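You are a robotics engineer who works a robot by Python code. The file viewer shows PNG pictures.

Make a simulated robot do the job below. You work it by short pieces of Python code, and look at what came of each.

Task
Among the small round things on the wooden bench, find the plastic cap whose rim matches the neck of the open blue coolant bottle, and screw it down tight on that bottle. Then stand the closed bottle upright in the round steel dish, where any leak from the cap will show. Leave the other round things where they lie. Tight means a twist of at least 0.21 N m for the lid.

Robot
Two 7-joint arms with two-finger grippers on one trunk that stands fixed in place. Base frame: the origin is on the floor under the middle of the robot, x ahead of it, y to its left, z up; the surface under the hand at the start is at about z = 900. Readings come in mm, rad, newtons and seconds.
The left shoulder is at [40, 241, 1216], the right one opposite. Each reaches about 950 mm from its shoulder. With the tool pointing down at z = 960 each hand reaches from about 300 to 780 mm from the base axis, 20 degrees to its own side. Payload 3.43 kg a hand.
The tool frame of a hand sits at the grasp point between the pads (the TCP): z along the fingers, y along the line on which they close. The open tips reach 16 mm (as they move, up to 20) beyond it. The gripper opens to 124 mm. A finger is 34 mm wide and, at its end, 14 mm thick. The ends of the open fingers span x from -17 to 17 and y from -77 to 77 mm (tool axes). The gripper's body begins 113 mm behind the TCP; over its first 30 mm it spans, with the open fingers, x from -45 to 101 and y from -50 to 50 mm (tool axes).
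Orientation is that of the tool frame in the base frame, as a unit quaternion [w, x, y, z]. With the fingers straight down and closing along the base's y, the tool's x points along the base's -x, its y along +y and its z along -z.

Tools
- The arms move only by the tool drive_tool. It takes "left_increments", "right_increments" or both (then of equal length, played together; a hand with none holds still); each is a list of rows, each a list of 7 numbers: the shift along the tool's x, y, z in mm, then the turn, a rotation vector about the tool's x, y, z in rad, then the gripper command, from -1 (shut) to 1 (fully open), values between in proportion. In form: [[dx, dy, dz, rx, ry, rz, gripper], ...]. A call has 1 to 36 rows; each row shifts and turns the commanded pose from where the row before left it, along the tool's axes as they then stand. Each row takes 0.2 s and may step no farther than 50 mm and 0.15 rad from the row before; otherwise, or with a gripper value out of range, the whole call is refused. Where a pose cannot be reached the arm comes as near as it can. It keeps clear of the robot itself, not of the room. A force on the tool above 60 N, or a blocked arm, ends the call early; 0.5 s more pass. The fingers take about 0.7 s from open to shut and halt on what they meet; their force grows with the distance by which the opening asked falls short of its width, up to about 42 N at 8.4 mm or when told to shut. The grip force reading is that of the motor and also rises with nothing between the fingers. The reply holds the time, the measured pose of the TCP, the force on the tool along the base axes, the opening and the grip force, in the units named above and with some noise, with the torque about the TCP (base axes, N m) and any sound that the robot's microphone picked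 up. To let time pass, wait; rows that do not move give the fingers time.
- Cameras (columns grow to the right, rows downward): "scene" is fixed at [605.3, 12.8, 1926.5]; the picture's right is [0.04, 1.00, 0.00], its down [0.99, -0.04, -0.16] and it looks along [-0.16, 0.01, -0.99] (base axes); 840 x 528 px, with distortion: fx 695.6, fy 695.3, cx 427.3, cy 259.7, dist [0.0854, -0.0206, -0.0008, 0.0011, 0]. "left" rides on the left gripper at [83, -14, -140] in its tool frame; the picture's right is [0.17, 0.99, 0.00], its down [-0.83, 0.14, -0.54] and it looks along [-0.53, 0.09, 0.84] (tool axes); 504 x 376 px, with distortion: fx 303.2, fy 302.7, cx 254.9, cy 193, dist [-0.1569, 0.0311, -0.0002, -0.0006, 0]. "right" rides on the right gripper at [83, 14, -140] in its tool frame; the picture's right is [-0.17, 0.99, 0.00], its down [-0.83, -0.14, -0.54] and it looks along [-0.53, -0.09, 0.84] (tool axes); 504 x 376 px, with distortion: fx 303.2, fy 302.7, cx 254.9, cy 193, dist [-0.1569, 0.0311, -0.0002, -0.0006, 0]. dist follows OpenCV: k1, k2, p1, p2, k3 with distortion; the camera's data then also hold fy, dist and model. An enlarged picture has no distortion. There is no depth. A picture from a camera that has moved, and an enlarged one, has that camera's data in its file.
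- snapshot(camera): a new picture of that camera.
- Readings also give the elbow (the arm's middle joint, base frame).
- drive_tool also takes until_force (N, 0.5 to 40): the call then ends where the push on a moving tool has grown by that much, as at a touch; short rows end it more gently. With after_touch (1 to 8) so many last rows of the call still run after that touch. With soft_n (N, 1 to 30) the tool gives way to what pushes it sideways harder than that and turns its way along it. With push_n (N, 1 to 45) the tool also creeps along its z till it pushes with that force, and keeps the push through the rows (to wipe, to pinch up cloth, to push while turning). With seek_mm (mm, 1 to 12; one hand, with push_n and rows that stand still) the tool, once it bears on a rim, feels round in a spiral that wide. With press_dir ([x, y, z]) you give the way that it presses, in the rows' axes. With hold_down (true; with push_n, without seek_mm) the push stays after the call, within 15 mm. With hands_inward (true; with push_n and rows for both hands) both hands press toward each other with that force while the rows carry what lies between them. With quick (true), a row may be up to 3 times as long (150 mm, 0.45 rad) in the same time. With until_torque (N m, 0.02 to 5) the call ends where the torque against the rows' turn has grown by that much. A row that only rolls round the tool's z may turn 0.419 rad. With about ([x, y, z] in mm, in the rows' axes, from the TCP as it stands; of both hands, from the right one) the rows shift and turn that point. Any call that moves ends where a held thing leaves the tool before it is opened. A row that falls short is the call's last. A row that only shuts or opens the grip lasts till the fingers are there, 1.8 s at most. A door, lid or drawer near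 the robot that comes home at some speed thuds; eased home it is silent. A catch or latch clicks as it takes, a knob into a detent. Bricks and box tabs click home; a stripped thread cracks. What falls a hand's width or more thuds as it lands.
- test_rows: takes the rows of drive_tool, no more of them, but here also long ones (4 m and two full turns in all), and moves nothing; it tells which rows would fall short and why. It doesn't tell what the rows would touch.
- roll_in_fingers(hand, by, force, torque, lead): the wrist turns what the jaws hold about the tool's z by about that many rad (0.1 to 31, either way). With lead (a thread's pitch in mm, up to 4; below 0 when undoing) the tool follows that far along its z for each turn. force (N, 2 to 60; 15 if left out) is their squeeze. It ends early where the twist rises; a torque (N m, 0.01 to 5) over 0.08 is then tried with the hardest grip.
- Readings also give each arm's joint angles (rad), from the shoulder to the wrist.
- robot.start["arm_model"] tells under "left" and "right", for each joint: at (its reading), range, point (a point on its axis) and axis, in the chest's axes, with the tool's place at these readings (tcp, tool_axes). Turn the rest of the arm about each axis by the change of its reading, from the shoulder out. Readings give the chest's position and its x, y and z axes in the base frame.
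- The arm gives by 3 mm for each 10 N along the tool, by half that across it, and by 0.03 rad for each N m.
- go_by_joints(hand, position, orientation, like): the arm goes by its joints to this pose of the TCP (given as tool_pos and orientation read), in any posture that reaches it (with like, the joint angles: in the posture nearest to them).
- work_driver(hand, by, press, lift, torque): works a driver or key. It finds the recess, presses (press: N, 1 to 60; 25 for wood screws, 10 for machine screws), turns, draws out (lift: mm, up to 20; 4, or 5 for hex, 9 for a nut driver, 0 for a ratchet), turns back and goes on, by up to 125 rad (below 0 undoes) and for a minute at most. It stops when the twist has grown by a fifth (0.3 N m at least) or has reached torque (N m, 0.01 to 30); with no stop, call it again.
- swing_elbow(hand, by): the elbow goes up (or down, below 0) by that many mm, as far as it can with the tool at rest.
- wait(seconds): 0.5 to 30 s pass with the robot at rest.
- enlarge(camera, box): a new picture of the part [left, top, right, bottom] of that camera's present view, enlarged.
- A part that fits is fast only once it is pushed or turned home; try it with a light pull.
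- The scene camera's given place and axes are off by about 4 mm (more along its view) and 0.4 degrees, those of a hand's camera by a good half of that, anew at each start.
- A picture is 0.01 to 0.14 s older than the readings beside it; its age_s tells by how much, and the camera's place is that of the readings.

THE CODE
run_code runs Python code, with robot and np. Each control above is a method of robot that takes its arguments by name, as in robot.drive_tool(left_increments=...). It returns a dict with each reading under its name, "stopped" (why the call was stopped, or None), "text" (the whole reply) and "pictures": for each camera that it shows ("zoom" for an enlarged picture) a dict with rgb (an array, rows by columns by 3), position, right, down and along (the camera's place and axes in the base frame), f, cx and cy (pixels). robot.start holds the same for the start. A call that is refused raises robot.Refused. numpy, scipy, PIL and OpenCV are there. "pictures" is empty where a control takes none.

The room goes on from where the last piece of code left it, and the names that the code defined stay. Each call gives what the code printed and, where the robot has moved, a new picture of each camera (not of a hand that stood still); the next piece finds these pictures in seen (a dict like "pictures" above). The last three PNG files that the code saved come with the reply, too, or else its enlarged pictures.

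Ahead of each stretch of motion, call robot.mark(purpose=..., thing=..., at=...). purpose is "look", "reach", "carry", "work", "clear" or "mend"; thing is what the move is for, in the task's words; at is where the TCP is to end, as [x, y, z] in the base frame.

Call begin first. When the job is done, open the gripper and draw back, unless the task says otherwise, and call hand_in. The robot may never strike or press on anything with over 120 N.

Request:
begin()

```text
The code runs in /workdir/runs/start0.
time_s: 0.0
left_tool_pos: [297.9, 164.2, 1270.1]
left_orientation: [-0.001, -0.048, 0.999, -0.001]
left_contact_force: [-0.4, -0.3, 0.0]
left_moment: [-0.01, 0.0, 0.01]
left_width: 124.1
left_finger_force: 0.1
left_joint angles: [2.218, 0.766, -1.319, 2.101, -1.681, 2.393, -2.424]
left_elbow: [265.4, 475.0, 1393.6]
right_tool_pos: [326.6, -93.7, 1352.7]
right_orientation: [0.0, -0.047, 0.999, 0.001]
right_contact_force: [0.4, -0.1, 0.7]
right_moment: [0.01, 0.01, 0.02]
right_width: 123.9
right_finger_force: 0.0
right_joint angles: [2.445, 0.518, -1.504, 1.738, -1.609, 2.398, -2.752]
right_elbow: [253.0, -393.0, 1473.3]
chest position: [0.8, -0.5, 1216.2]
chest axes: [[1.0, 0.0, 0.0], [0.0, 1.0, 0.0], [0.0, 0.0, 1.0]]
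at 0 s; pictures: scene, right, left
```

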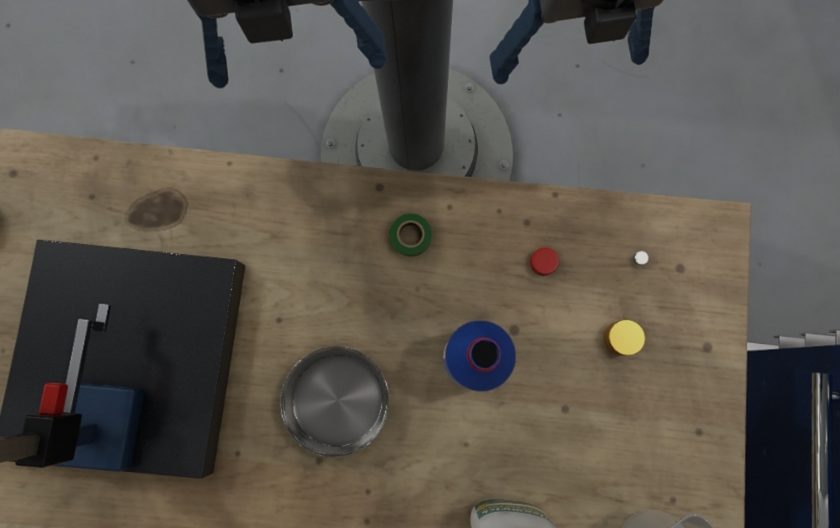

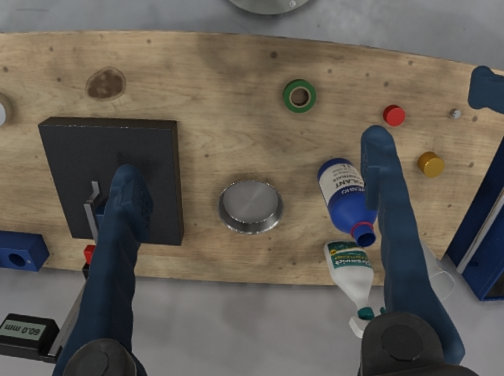

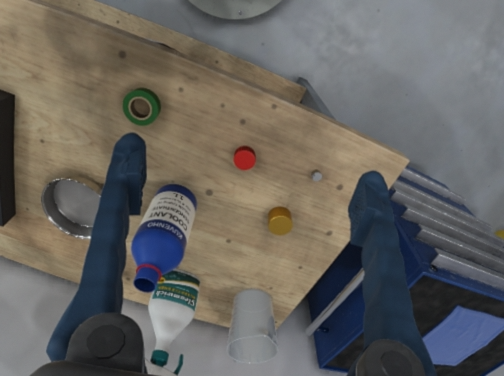

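```python
from PIL import Image
import cv2
print(robot.start.keys())
for k,p in robot.start['pictures'].items():
    print(k,{a:b for a,b in p.items() if a!='rgb'})
print(robot.start['arm_model'])
z1=robot.enlarge(camera='scene',box=[430,300,570,410])
print({a:b for a,b in z1['pictures']['zoom'].items() if a!='rgb'}, z1['pictures']['zoom']['rgb'].shape)
z2=robot.enlarge(camera='scene',box=[510,230,680,370])
z3=robot.enlarge(camera='left',box=[110,130,340,310])
```

```text
dict_keys(['stopped', 'text', 'time_s', 'left_tool_pos', 'left_orientation', 'left_contact_force', 'left_moment', 'left_width', 'left_finger_force', 'left_joint angles', 'left_elbow', 'right_tool_pos', 'right_orientation', 'right_contact_force', 'right_moment', 'right_width', 'right_finger_force', 'right_joint angles', 'right_elbow', 'chest position', 'chest axes', 'pictures', 'arm_model'])
scene {'position': array([ 605.3,   12.8, 1926.5]), 'right': array([0.045, 0.999, 0.   ]), 'down': array([ 0.9859, -0.0444, -0.1614]), 'along': array([-0.1612,  0.0073, -0.9869]), 'f': 695.6, 'cx': 427.3, 'cy': 259.7, 'fy': 695.3, 'dist': array([ 0.0854, -0.0206, -0.0008,  0.0011,  0.    ]), 'model': 'radial', 'age_s': 0.071}
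right {'position': array([ 244.4,  -87.8, 1492. ]), 'right': array([7.290e-02, 9.973e-01, 7.000e-04]), 'down': array([ 0.8406, -0.0619,  0.5381]), 'along': array([ 0.5367, -0.0386, -0.8429]), 'f': 303.2, 'cx': 254.9, 'cy': 193.0, 'fy': 302.7, 'dist': array([-0.1569,  0.0311, -0.0002, -0.0006,  0.    ]), 'model': 'radial', 'age_s': 0.081}
left {'position': array([ 216.7,  141.7, 1409.8]), 'right': array([-0.2589,  0.9659, -0.0012]), 'down': array([0.8132, 0.2187, 0.5394]), 'along': array([ 0.5212,  0.1387, -0.8421]), 'f': 303.2, 'cx': 254.9, 'cy': 193.0, 'fy': 302.7, 'dist': array([-0.1569,  0.0311, -0.0002, -0.0006,  0.    ]), 'model': 'radial', 'age_s': 0.078}
{'left': {'at': [2.21796, 0.76672, -1.32017, 2.1019, -1.68145, 2.39215, -2.42339], 'range': [[-1.15192, 2.96706], [-0.40143, 2.56563], [-2.56563, 2.56563], [0.03491, 2.51327], [-2.86234, 2.86234], [-2.86234, 2.86234], [-3.00197, 3.00197]], 'point': [[40.0, 168.3, 0.0], [40.0, 241.2, 0.0], [103.1, 317.5, 47.7], [262.5, 473.6, 177.9], [288.6, 379.7, 231.1], [298.2, 164.1, 299.0], [298.2, 164.1, 244.0]], 'axis': [[0.0, -1.0, 0.0], [-0.603, 0.0, 0.7978], [-0.5745, -0.6938, -0.4343], [0.7214, -0.1786, -0.6691], [-0.0424, 0.953, -0.3], [0.5048, 0.7044, 0.499], [0.0004, 0.0014, 1.0]], 'slides': [False, False, False, False, False, False, False], 'tcp': [298.1, 163.8, 54.0], 'tool_axes': [[-0.9954, -0.096, 0.0005], [-0.096, 0.9954, -0.0013], [-0.0004, -0.0014, -1.0]]}, 'right': {'at': [2.44556, 0.51854, -1.50447, 1.73887, -1.60954, 2.39896, -2.75186], 'range': [[-1.15192, 2.96706], [-0.40143, 2.56563], [-2.56563, 2.56563], [0.03491, 2.51327], [-2.86234, 2.86234], [-2.86234, 2.86234], [-3.00197, 3.00197]], 'point': [[40.0, -168.4, 0.0], [40.0, -241.3, 0.0], [101.2, -295.7, 73.2], [252.3, -395.7, 257.3], [288.8, -306.7, 312.5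], [327.2, -94.6, 381.4], [327.1, -94.5, 326.4]], 'axis': [[0.0, -1.0, 0.0], [0.7674, 0.0, -0.6412], [0.5569, -0.4957, 0.6665], [-0.7868, -0.0575, 0.6146], [0.1693, 0.9373, 0.3045], [-0.4025, 0.7681, -0.498], [-0.0004, 0.0026, -1.0]], 'slides': [False, False, False, False, False, False, False], 'tcp': [327.0, -94.0, 136.4], 'tool_axes': [[-0.9956, -0.0932, 0.0002], [-0.0932, 0.9956, 0.0026], [-0.0004, 0.0026, -1.0]]}}
{'position': array([ 605.3,   12.8, 1926.5]), 'right': array([0.045, 0.999, 0.   ]), 'down': array([ 0.9859, -0.0444, -0.1614]), 'along': array([-0.1612,  0.0073, -0.9869]), 'f': 3334.0, 'cx': 73.1, 'cy': -192.5, 'age_s': 0.071} (526, 840, 3)
at 0 s; pictures: 002_zoom.png, 003_zoom.png, 004_zoom.png
```

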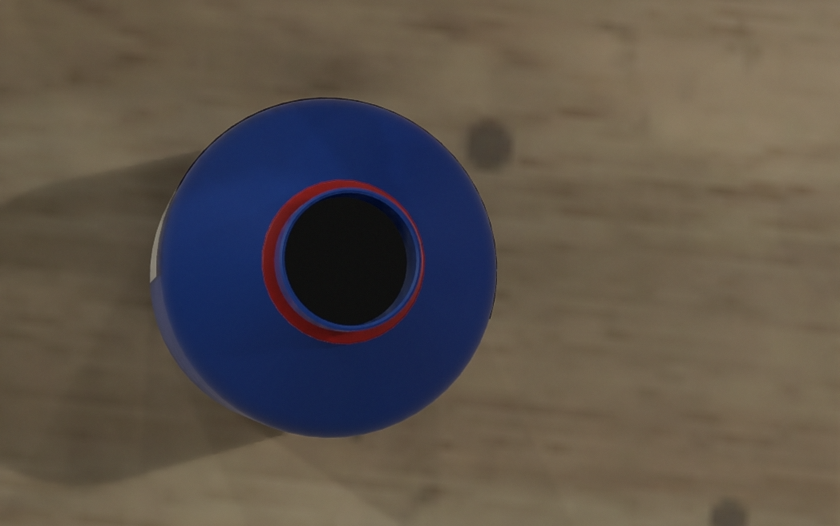

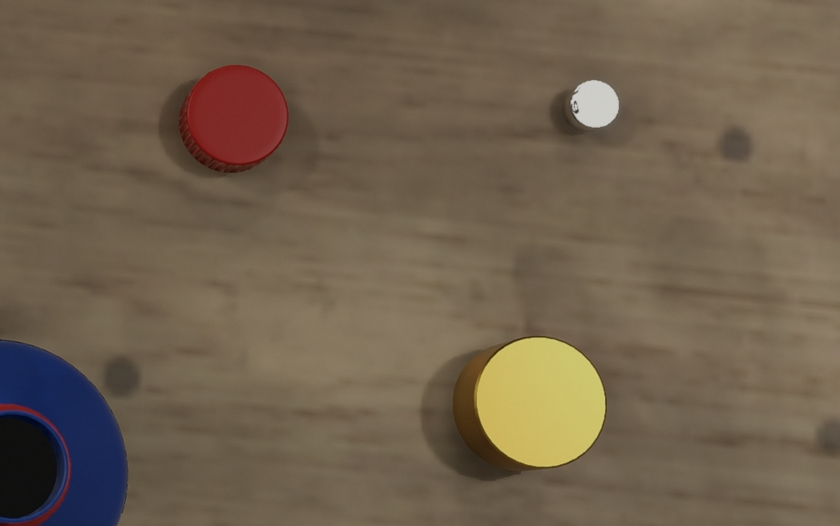

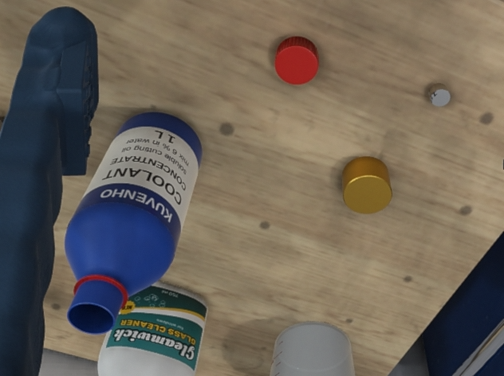

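```python
Z={}
def zoom(name,cam,box):
    r=robot.enlarge(camera=cam,box=box); Z[name]=r['pictures']['zoom']; 
    Image.fromarray(Z[name]['rgb']).save(name+'.png'); 
    print(name,Z[name]['rgb'].shape,Z[name]['f'],Z[name]['cx'],Z[name]['cy'])
    return Z[name]
Z['s_bot']=z1['pictures']['zoom']; Z['s_caps']=z2['pictures']['zoom']; Z['l_all']=z3['pictures']['zoom']
zoom('l_cap','left',[215,135,275,180])
zoom('l_neck','left',[115,245,185,300])
zoom('r_bot','right',[290,150,420,255])
```

```text
l_cap (376, 504, 3) 2506.4 334.5 484.0
l_neck (376, 504, 3) 1884.9 931.7 -328.3
r_bot (376, 504, 3) 1025.9 -103.6 153.7
at 0 s; pictures: l_cap.png, l_neck.png, r_bot.png
```

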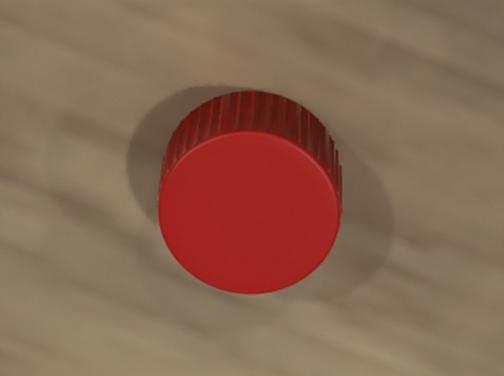

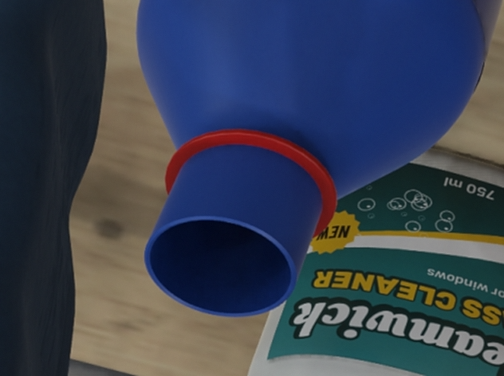

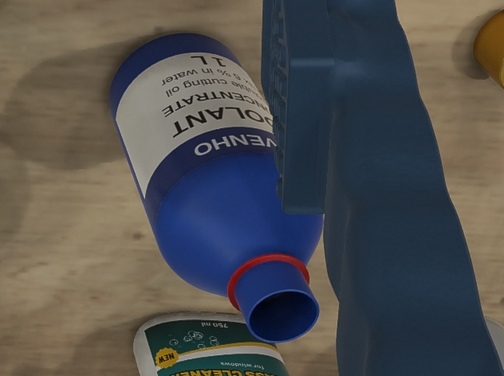

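```python
zoom('r_cap','right',[365,95,425,140])
zoom('r_far','right',[0,70,100,145])
zoom('r_dish','right',[205,170,300,245])
```

```text
r_cap (376, 504, 3) 2189.5 -817.1 765.7
r_far (376, 504, 3) 1140.2 1114.1 552.1
r_dish (376, 504, 3) 1506.5 263.8 115.0
at 0 s; pictures: r_cap.png, r_far.png, r_dish.png
```

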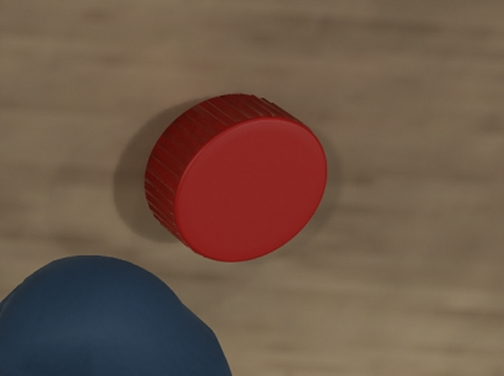

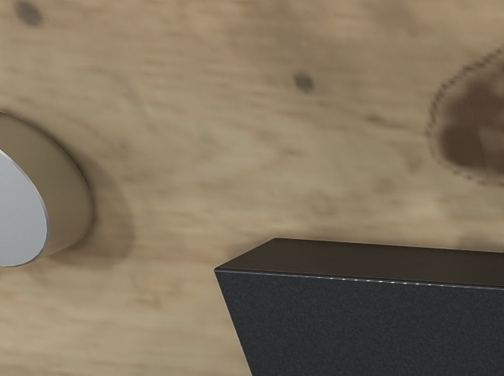

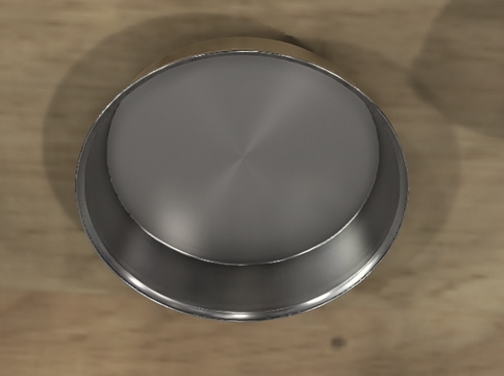

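```python
def ray(p,u,v):
    if 'dist' in p and p.get('dist') is not None:
        K=np.array([[p['f'],0,p['cx']],[0,p.get('fy',p['f']),p['cy']],[0,0,1]])
        x,y=cv2.undistortPoints(np.array([[[u,v]]],float),K,np.array(p['dist']))[0,0]
    else:
        x=(u-p['cx'])/p['f'];y=(v-p['cy'])/p['f']
    d=x*np.array(p['right'])+y*np.array(p['down'])+np.array(p['along'])
    return np.array(p['position']),d/np.linalg.norm(d)
def proj(p,P):
    P=np.atleast_2d(np.array(P,float))-np.array(p['position'])
    R=np.array([p['right'],p['down'],p['along']])
    c=P@R.T
    if 'dist' in p and p.get('dist') is not None:
        K=np.array([[p['f'],0,p['cx']],[0,p.get('fy',p['f']),p['cy']],[0,0,1]])
        return cv2.projectPoints(c,np.zeros(3),np.zeros(3),K,np.array(p['dist']))[0][:,0]
    return np.c_[c[:,0]/c[:,2]*p['f']+p['cx'],c[:,1]/c[:,2]*p['f']+p['cy']]
def tri(*rs):
    A=np.zeros((3,3));b=np.zeros(3)
    for o,d in rs:
        M=np.eye(3)-np.outer(d,d);A+=M;b+=M@o
    P=np.linalg.solve(A,b)
    return P,[round(float(np.linalg.norm(np.cross(P-o,d))),1) for o,d in rs]
def onz(p,u,v,z):
    o,d=ray(p,u,v);return o+d*(z-o[2])/d[2]
np.set_printoptions(precision=3,suppress=True)
print('cap top',tri(ray(Z['l_cap'],249,212),ray(Z['r_cap'],251.5,189.5),ray(Z['s_caps'],237,115)))
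print('cap top hands',tri(ray(Z['l_cap'],249,212),ray(Z['r_cap'],251.5,189.5)))
print('neck top',tri(ray(Z['l_neck'],220.5,266),ray(Z['r_bot'],283.5,316.5),ray(Z['s_bot'],353,260)))
print('neck top hands',tri(ray(Z['l_neck'],220.5,266),ray(Z['r_bot'],283.5,316.5)))
zoom('s_dish','scene',[265,335,405,465])
zoom('s_cap','scene',[505,235,585,285])
zoom('l_bot','left',[100,170,230,300])
```

```text
cap top (array([451.561, 186.836, 921.453]), [4.3, 5.6, 5.1])
cap top hands (array([453.257, 185.023, 918.399]), [4.2, 4.2])
neck top (array([ 586.927,   76.199, 1123.106]), [2.3, 4.0, 4.4])
neck top hands (array([ 588.402,   74.035, 1121.825]), [2.4, 2.4])
s_dish (526, 840, 3) 2833.5 794.3 -305.6
s_cap (526, 840, 3) 7322.8 -814.4 259.4
l_bot (376, 504, 3) 824.7 510.4 65.4
at 0 s; pictures: s_dish.png, s_cap.png, l_bot.png
```

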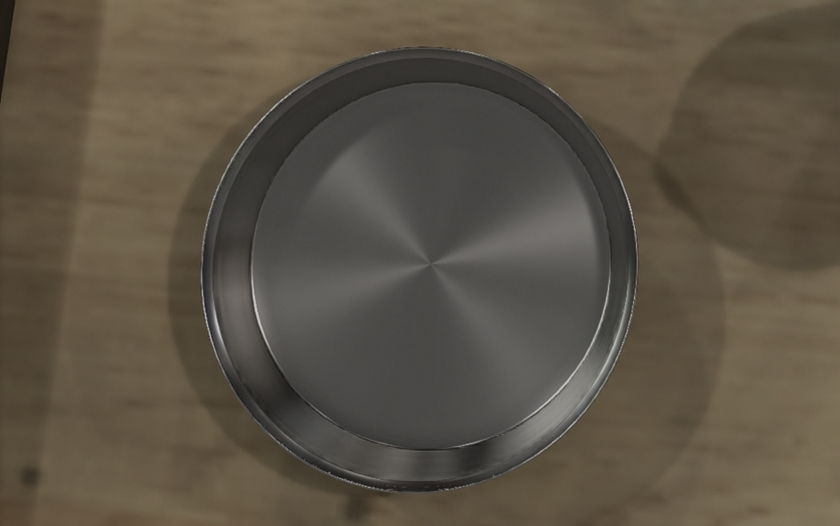

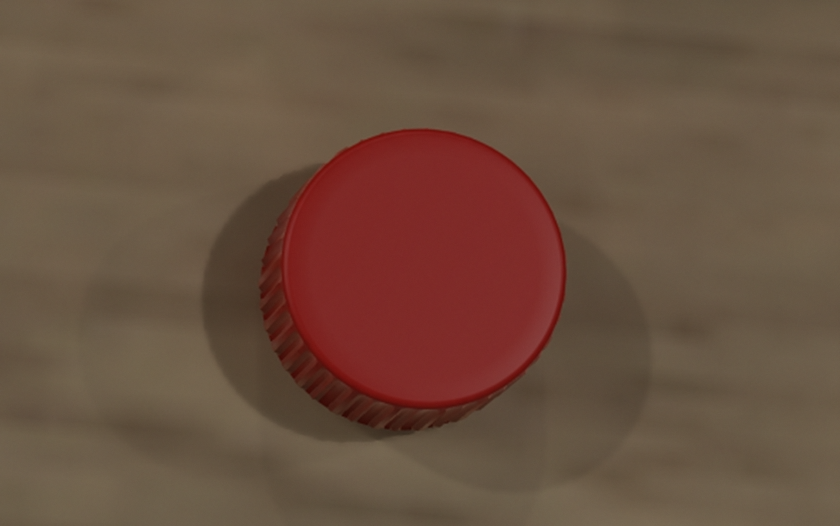

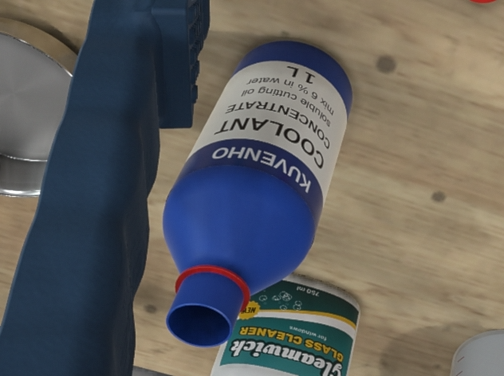

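```python
import time
from scipy.spatial.transform import Rotation as Rot
def q2R(q): return Rot.from_quat([q[1],q[2],q[3],q[0]]).as_matrix()
def R2q(R):
    q=Rot.from_matrix(R).as_quat(); return [q[3],q[0],q[1],q[2]]
def zq(cam,box):
    r=robot.enlarge(camera=cam,box=box); return r['pictures']['zoom']
t=time.time()
r=robot.enlarge(camera='left',box=[100,60,300,210]); print(r.keys(), r['text'])
M={'left0':[zq('left',b) for b in ([0,10,170,140],[140,60,300,180],[230,130,390,250],[170,190,330,310])],
   'right0':[zq('right',b) for b in ([0,20,170,140],[150,30,310,150],[300,45,460,165],[170,140,330,260],[370,100,504,210])],
   'scene':[zq('scene',b) for b in ([80,130,340,290],[300,160,560,320],[500,180,760,340],[500,320,760,480],[240,310,500,470])]}
print(time.time()-t)
for k in M:
    for p in M[k]: print(k,p['position'],p['along'],p['f'])
def rect(p,z=900,x0=280,x1=900,y0=-600,y1=520,s=2.0):
    xs=np.arange(x0,x1,1/s);ys=np.arange(y0,y1,1/s)
    X,Y=np.meshgrid(xs,ys,indexing='ij')
    uv=proj(p,np.c_[X.ravel(),Y.ravel(),np.full(X.size,z)]).astype(np.float32)
    U=uv[:,0].reshape(X.shape);V=uv[:,1].reshape(X.shape)
    h,w=p['rgb'].shape[:2]
    return cv2.remap(p['rgb'],U,V,cv2.INTER_CUBIC),(U>1)&(U<w-2)&(V>1)&(V<h-2)
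for k in M:
    out=None
    for p in M[k]:
        im,m=rect(p,s=1.0)
        if out is None: out=np.zeros_like(im)
        out[m]=im[m]
    Image.fromarray(out).save('mos_'+k+'.png')
```

```text
dict_keys(['stopped', 'text', '2.33 times; it has an f, cx and cy of its own', 'pictures']) 2.33 times; it has an f, cx and cy of its own
4.17908501625061
left0 [ 216.7  141.7 1409.8] [ 0.521  0.139 -0.842] 688.2
left0 [ 216.7  141.7 1409.8] [ 0.521  0.139 -0.842] 893.3
left0 [ 216.7  141.7 1409.8] [ 0.521  0.139 -0.842] 912.5
left0 [ 216.7  141.7 1409.8] [ 0.521  0.139 -0.842] 914.7
right0 [ 244.4  -87.8 1492. ] [ 0.537 -0.039 -0.843] 702.8
right0 [ 244.4  -87.8 1492. ] [ 0.537 -0.039 -0.843] 867.6
right0 [ 244.4  -87.8 1492. ] [ 0.537 -0.039 -0.843] 817.6
right0 [ 244.4  -87.8 1492. ] [ 0.537 -0.039 -0.843] 931.8
right0 [ 244.4  -87.8 1492. ] [ 0.537 -0.039 -0.843] 905.3
scene [ 605.3   12.8 1926.5] [-0.161  0.007 -0.987] 2293.2
scene [ 605.3   12.8 1926.5] [-0.161  0.007 -0.987] 2254.9
scene [ 605.3   12.8 1926.5] [-0.161  0.007 -0.987] 2289.8
scene [ 605.3   12.8 1926.5] [-0.161  0.007 -0.987] 2298.0
scene [ 605.3   12.8 1926.5] [-0.161  0.007 -0.987] 2256.9
at 0 s; pictures: mos_left0.png, mos_right0.png, mos_scene.png
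```

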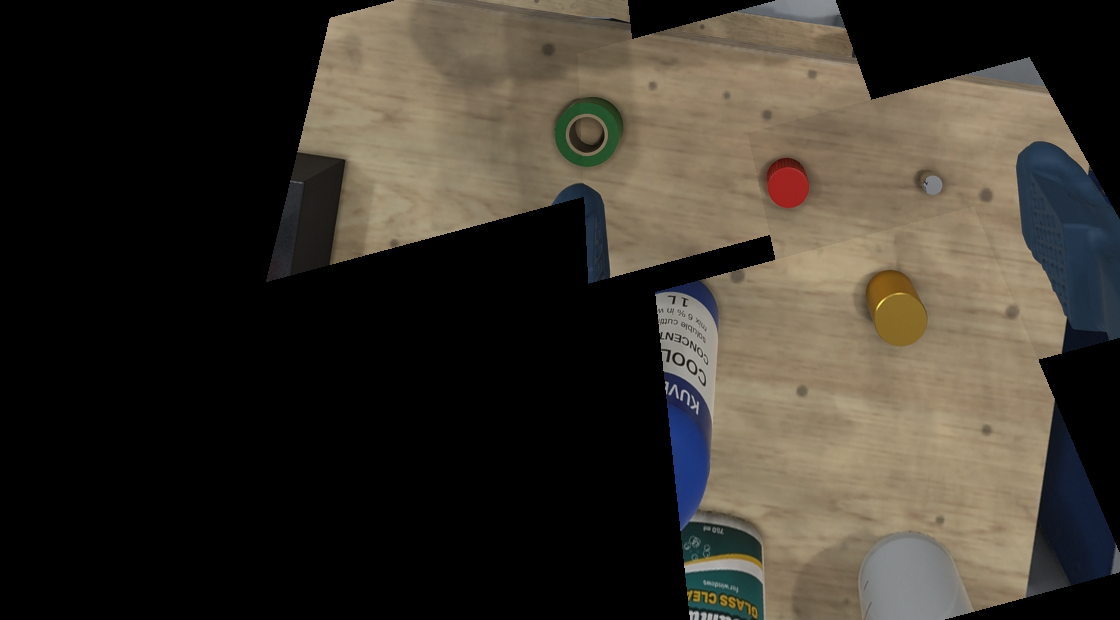

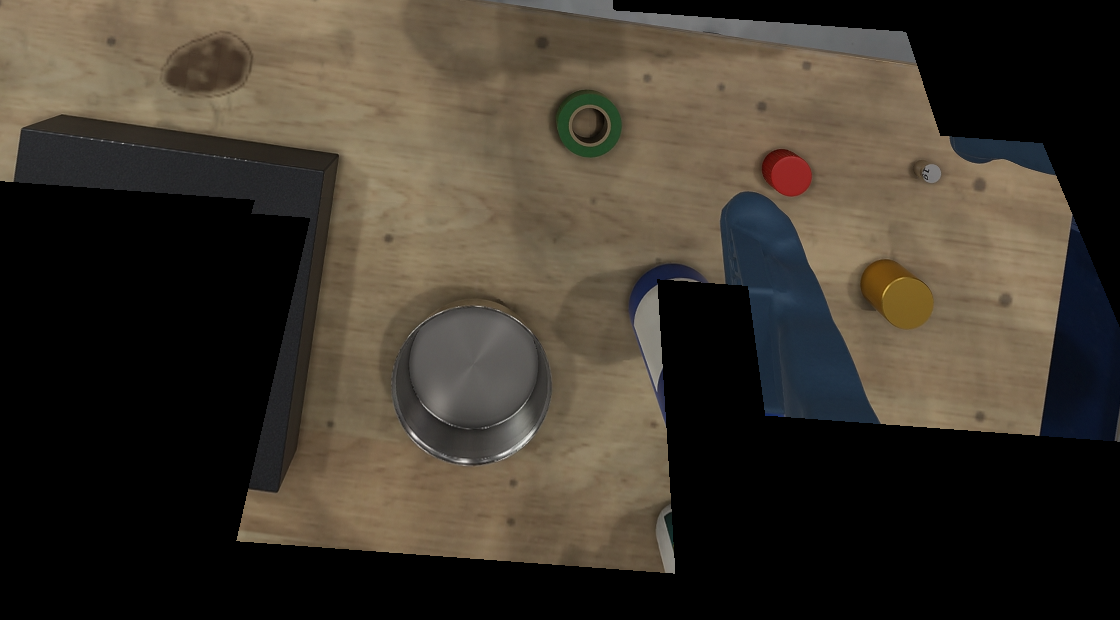

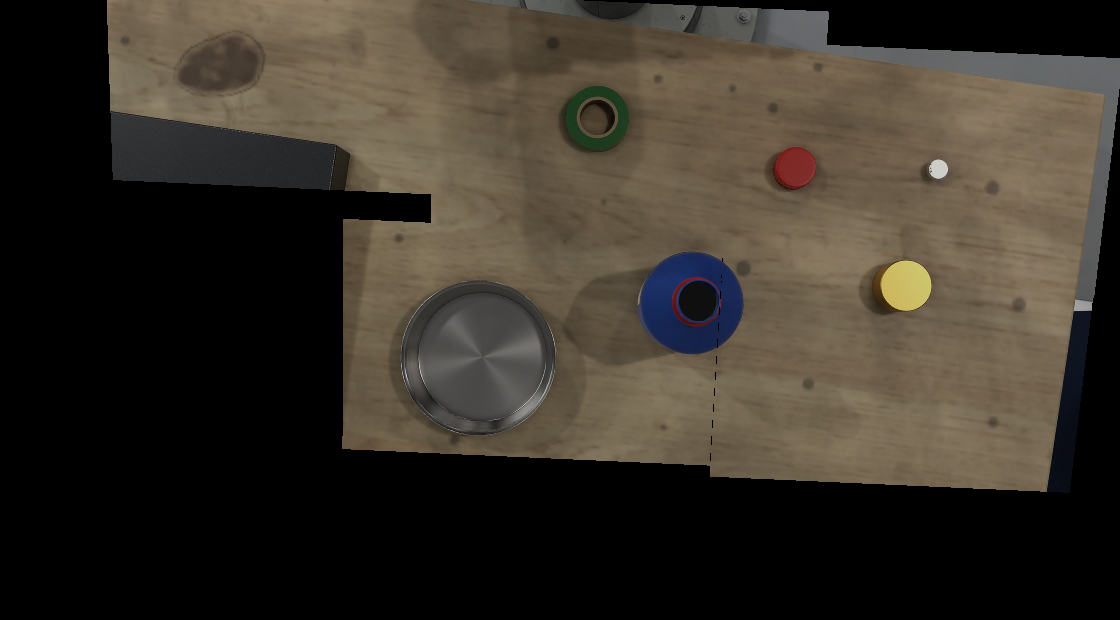

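```python
from scipy.optimize import least_squares
from scipy import ndimage as ndi
spots=[(125,40),(553,43),(658,79),(732,88),(773,108),(818,67),(992,187),(1019,304),(993,422),(808,383),(743,268),(399,238),(663,427),(523,484),(521,522),(340,425),(945,513)]
LM=np.array([[280+r+3,-600+c-5] for c,r in spots],float)
M['scene']+= [zq('scene',[180,400,440,528]),zq('scene',[520,400,760,528])]
M['right0']+=[zq('right',[260,170,400,275])]
def findspot(p,xy,z=900,srch=11,pc=None):
    H=24;s=4.0
    pp=pc if pc is not None else p
    c=(np.array([*xy,z])-pp['position'])@pp['along']
    if c<30: return None
    im,m=rect(pp,z,xy[0]-H,xy[0]+H,xy[1]-H,xy[1]+H,s)
    g=im.astype(float).mean(2)
    n=g.shape[0]
    if not m[n//2,n//2]: return None
    g[~m]=np.median(g[m])
    d=ndi.gaussian_filter(g,2.5*s)-ndi.gaussian_filter(g,6*s)
    I,J=np.indices(g.shape); ok=np.hypot(I-H*s,J-H*s)<srch*s
    dd=np.where(ok,d,1e9); i,j=np.unravel_index(dd.argmin(),d.shape)
    w=np.hypot(I-i,J-j)<10*s
    if not m[w].all(): return None
    rgb=im[w].astype(float)
    if (rgb[:,2]>rgb[:,0]).mean()>0.02: return None
    def f(q):
        rr=np.hypot(I[w]-q[0],J[w]-q[1])
        return q[3]+q[5]*(I[w]-i)+q[6]*(J[w]-j)-q[4]/(1+np.exp(np.clip((rr-q[2])/3.0,-50,50)))-g[w]
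    q=least_squares(f,[i,j,4.5*s,np.median(g[w]),20,0,0],loss='soft_l1',f_scale=4)
    x=q.x
    if x[4]/x[3]<0.1 or not 2*s<x[2]<9*s: return None
    P=[xy[0]-H+x[0]/s,xy[1]-H+x[1]/s,z]
    return proj(pp,P)[0],P,x[2]/s
OBS=[]  # (view, cam, pic, kind, idx, uv)
for k in M:
    cam=k.rstrip('0123456789')
    for p in M[k]:
        for i,xy in enumerate(LM):
            r=findspot(p,xy)
            if r is not None:
                OBS.append((k,cam,p,'lm',i,r[0])); print(k,i,np.round(r[1],1),round(r[2],1))
```

```text
left0 1 [329.1 -52.1 900. ] 6.3
left0 2 [365.2  52.3 900. ] 4.0
left0 3 [375.  126.3 900. ] 3.4
left0 4 [394.5 166.5 900. ] 5.0
left0 5 [353.8 211.7 900. ] 4.3
left0 6 [474.9 385.8 900. ] 6.7
left0 7 [591.4 411.9 900. ] 7.0
left0 8 [709.8 386.2 900. ] 5.1
left0 9 [671.  201.5 900. ] 5.5
left0 16 [800.  339.6 900. ] 4.1
right0 0 [ 321.1 -489.1  900. ] 4.4
right0 1 [322.2 -58.4 900. ] 6.3
right0 2 [357.6  46.8 900. ] 4.1
right0 3 [367.  120.9 900. ] 3.4
right0 4 [386.2 161.2 900. ] 5.0
right0 5 [345.3 206.2 900. ] 4.4
right0 11 [ 518.1 -212.   900. ] 4.2
right0 12 [704.3  53.3 900. ] 3.3
right0 13 [762.5 -87.3 900. ] 3.5
right0 14 [801.4 -89.7 900. ] 4.1
right0 15 [ 703.7 -270.1  900. ] 3.4
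right0 6 [464.5 379.3 900. ] 6.6
right0 7 [579.6 405.  900. ] 6.9
right0 8 [696.3 379.6 900. ] 5.0
right0 12 [704.4  53.2 900. ] 3.4
right0 13 [762.6 -87.4 900. ] 3.6
right0 14 [801.5 -89.7 900. ] 4.1
scene 0 [ 320.2 -475.4  900. ] 4.4
scene 1 [322.7 -47.5 900. ] 6.3
scene 2 [358.5  57.5 900. ] 4.0
scene 3 [368.2 131.9 900. ] 3.4
scene 4 [387.7 172.4 900. ] 5.0
scene 4 [387.7 172.4 900. ] 5.0
scene 5 [346.7 217.7 900. ] 4.4
scene 6 [467.5 392.2 900. ] 6.8
scene 7 [584.5 418.2 900. ] 7.2
scene 8 [702.  392.6 900. ] 5.1
scene 9 [663.7 207.7 900. ] 5.6
scene 11 [ 517.8 -201.6  900. ] 4.2
scene 12 [706.9  63.  900. ] 3.4
scene 13 [764.3 -78.2 900. ] 3.6
scene 15 [ 703.4 -260.4  900. ] 3.4
scene 8 [702.  392.6 900. ] 5.1
scene 9 [663.7 207.7 900. ] 5.6
scene 16 [792.  345.8 900. ] 4.2
at 0 s; pictures: 029_zoom.png, 030_zoom.png, 031_zoom.png
```

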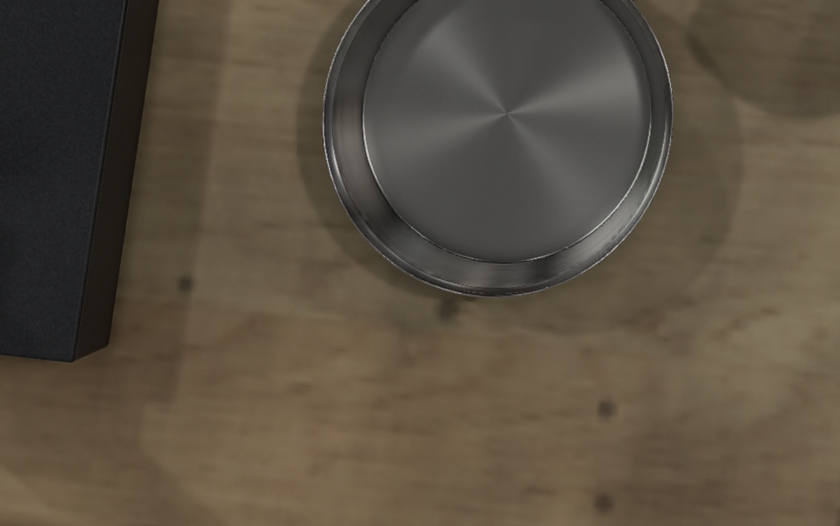

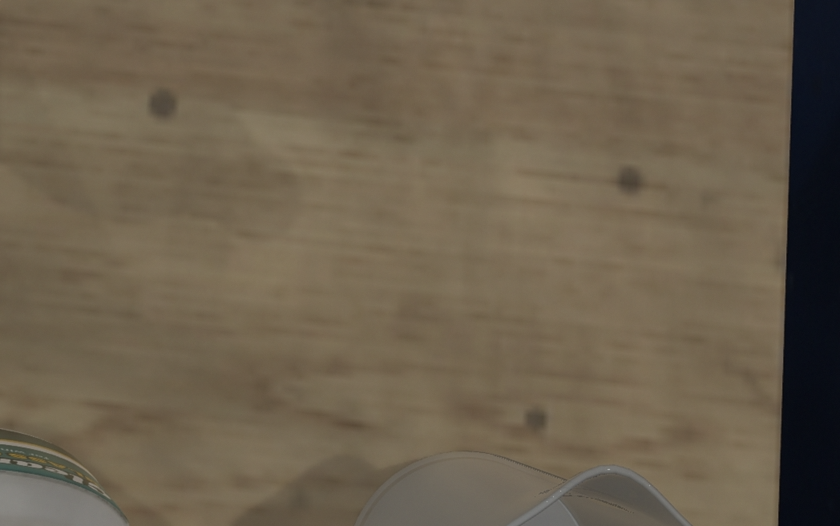

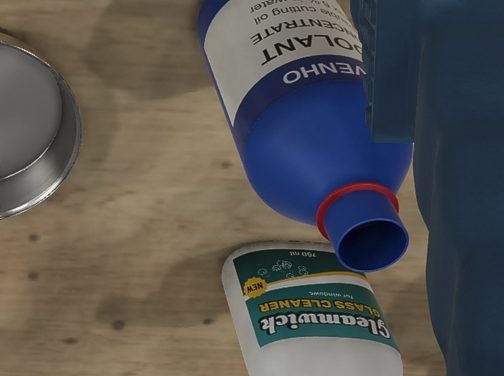

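```python
def corr(p,d):
    R=np.array([p['right'],p['down'],p['along']]).T
    R2=R@Rot.from_rotvec(d[3:6]).as_matrix()
    q=dict(p); q['position']=np.array(p['position'])+R@d[:3]; q['right'],q['down'],q['along']=R2.T
    return q
def circ(C,r,n=72,a0=0,a1=2*np.pi):
    a=np.linspace(a0,a1,n,endpoint=False); return np.array(C)+r*np.c_[np.cos(a),np.sin(a),0*a]
def edges(p,uv,w=5,sig=0.8):
    c=uv.mean(0); im=ndi.gaussian_filter(p['rgb'].astype(float),(sig,sig,0)); out=[]
    t=np.gradient(uv,axis=0); nn=np.c_[t[:,1],-t[:,0]]; nn/=np.linalg.norm(nn,axis=1)[:,None]
    s=np.arange(-w,w+.01,.25)
    for a,n in zip(uv,nn):
        pts=a+s[:,None]*n
        v=np.stack([ndi.map_coordinates(im[...,k],[pts[:,1],pts[:,0]],order=3,prefilter=False) for k in range(3)],1)
        g=np.linalg.norm(np.gradient(v,axis=0),axis=1); out.append(pts[g.argmax()])
    return np.array(out)
PT={'cap':np.array([451.5,186.8,921]),'neck':np.array([587,76,1123.]),'dish':np.array([640,-122,903.])}
OBS+=[('left0','left',Z['l_cap'],'pt','cap',np.array([249,212.5])),('right0','right',Z['r_cap'],'pt','cap',np.array([251.5,190])),('scene','scene',Z['s_cap'],'pt','cap',np.array([424.5,268])),
('left0','left',Z['l_neck'],'pt','neck',np.array([220.5,267])),('right0','right',Z['r_bot'],'pt','neck',np.array([283.5,317])),('scene','scene',Z['s_bot'],'pt','neck',np.array([353,260])),
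('scene','scene',Z['s_dish'],'pt','dish',np.array([431,264])),('right0','right',Z['r_dish'],'pt','dish',np.array([244,154]))]
CAL={}
def BA(verbose=True):
    views=sorted({o[0] for o in OBS}); cams=['scene','left','right']; pts=list(PT)
    def unpack(x):
        C={c:x[6*i:6*i+6] for i,c in enumerate(cams)};k=18
        V={v:x[k+6*i:k+6*i+6] for i,v in enumerate(views)};k+=6*len(views)
        zt=x[k];k+=1
        L=x[k:k+2*len(LM)].reshape(-1,2);k+=2*len(LM)
        P={n:x[k+3*i:k+3*i+3] for i,n in enumerate(pts)}
        return C,V,zt,L,P
    rays=[]
    for v,c,p,kind,i,uv in OBS:
        o,d=ray(p,*uv); R=np.array([p['right'],p['down'],p['along']]).T; rays.append((o,R,R.T@d))
    def f(x,show=False):
        C,V,zt,L,P=unpack(x);res=[]
        D={v:C[v.rstrip('0123456789')]+V[v] for v in views}; RD={v:Rot.from_rotvec(D[v][3:]).as_matrix() for v in views}
        for (v,c,p,kind,i,uv),(o,R,dc) in zip(OBS,rays):
            X=np.array([*L[i],zt]) if kind=='lm' else P[i]
            e=np.cross(X-o-R@D[v][:3],R@RD[v]@dc)
            if show and np.linalg.norm(e)>0.3: print(v,i,round(np.linalg.norm(e),2))
            res+=list(e/(0.15 if kind=='lm' else 0.25))
        res+=list(C['scene']/[3,3,5,.005,.005,.005])
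        for c in ('left','right'): res+=list(C[c]/[1.6,1.6,2.5,.003,.003,.003])
        for v in views: res+=list(V[v]/([.3,.3,.3,.001,.001,.001] if v!='scene' else [.01]*3+[1e-5]*3))
        res.append((zt-900)/5); res+=list((L-LM).ravel()/100)
        for n in pts: res+=list((P[n]-PT[n])/100)
        return np.array(res)
    x0=np.r_[np.zeros(18+6*len(views)),900,LM.ravel(),np.concatenate([PT[n] for n in pts])]
    s=least_squares(f,x0,x_scale='jac'); s=least_squares(f,s.x,x_scale='jac',loss='soft_l1',f_scale=3)
    C,V,zt,L,P=unpack(s.x); sd=unpack(np.sqrt(np.diag(np.linalg.inv(s.jac.T@s.jac))))
    CAL.update(C=C,V=V,zt=zt,L=L,P=P)
    if verbose:
        f(s.x,True); print('cost',s.cost,'zt',zt,sd[2])
        for c in C: print(c,C[c][:3],C[c][3:]*1000,'sd',sd[0][c][:3],sd[0][c][3:]*1000)
        for v in V: print(v,V[v][:3],V[v][3:]*1000)
        for n in P: print(n,P[n],sd[4][n])
def cp(p,view):
    return corr(p,CAL['C'][view.rstrip('0123456789')]+CAL['V'].get(view,np.zeros(6)))
BA()
```

```text
scene 7 0.33
scene dish 0.43
right0 dish 0.4
cost 17.67843146689564 zt 900.3973166110176 3.0749470726991524
scene [-2.87   1.559  0.601] [-1.644 -3.321 -0.616] sd [1.473 1.97  3.1  ] [1.368 1.027 2.112]
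left [ 0.201 -0.161 -2.527] [ 4.401  0.325 -2.501] sd [1.279 1.165 1.654] [1.208 1.686 1.95 ]
right [ 0.813 -0.14   1.711] [-4.352  3.863  5.424] sd [1.252 1.146 1.673] [1.147 1.528 1.957]
left0 [ 0.007 -0.006 -0.035] [ 0.444  0.036 -0.269]
right0 [ 0.028 -0.005  0.024] [-0.44   0.398  0.524]
scene [-0.  0.  0.] [-0. -0. -0.]
cap [452.964 185.623 921.761] [1.648 1.512 3.006]
neck [ 588.986   74.82  1123.033] [2.017 1.352 2.154]
dish [ 639.373 -122.127  910.776] [2.3   1.6   3.078]
at 0 s; pictures: none, as the robot has not moved
```

```python
def over(p,view,cs,name,sc=2):
    q=cp(p,view); im=cv2.resize(p['rgb'],None,fx=sc,fy=sc,interpolation=cv2.INTER_CUBIC)
    for C,r in cs:
        for u,v in proj(q,circ(C,r,48)):
            if abs(u)<5000 and abs(v)<5000: cv2.circle(im,(int(round((u+.5)*sc-.5)),int(round((v+.5)*sc-.5))),1,(0,255,0),-1)
    if name: Image.fromarray(im).save(name)
    return im
cap=CAL['P']['cap'];neck=CAL['P']['neck'];dish=CAL['P']['dish']
def atz(P,z): return np.array([P[0],P[1],z])
a=over(Z['l_cap'],'left0',[(cap,19.5),(atz(cap,900.4),20)],None)
b=over(Z['l_neck'],'left0',[(neck,16.7),(atz(neck,1100),20)],None)
Image.fromarray(np.hstack([a,b])).save('o1.png')
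cs=[(atz(neck,z),44) for z in (903,1000,1050)]
a=over(Z['l_bot'],'left0',cs,None); b=over(Z['r_bot'],'right0',cs,None)
Image.fromarray(np.hstack([a,b])).save('o2.png')
print('dish rim',tri(ray(cp(Z['s_dish'],'scene'),419.5,269.5),ray(cp(Z['r_dish'],'right0'),242,177)))
a=over(Z['r_dish'],'right0',[(dish,63),(atz(dish,938),75)],'o3.png')
S=robot.start['pictures']
for n,s,r in [('plate corner near',(238,261),(177,127)),('plate corner far',(204,478),(182,245)),('gauge arm tip',(103,305),(94,182))]:
    print(n,tri(ray(cp(S['scene'],'scene'),*s),ray(cp(S['right'],'right0'),*r)))
```

```text
dish rim (array([ 640.424, -123.529,  927.915]), [0.8, 0.8])
plate corner near (array([ 437.397, -252.005,  939.753]), [4.4, 4.4])
plate corner far (array([ 731.029, -297.678,  947.218]), [0.4, 0.4])
gauge arm tip (array([ 500.466, -407.034, 1017.982]), [0.0, 0.0])
at 0 s; pictures: o3.png
```

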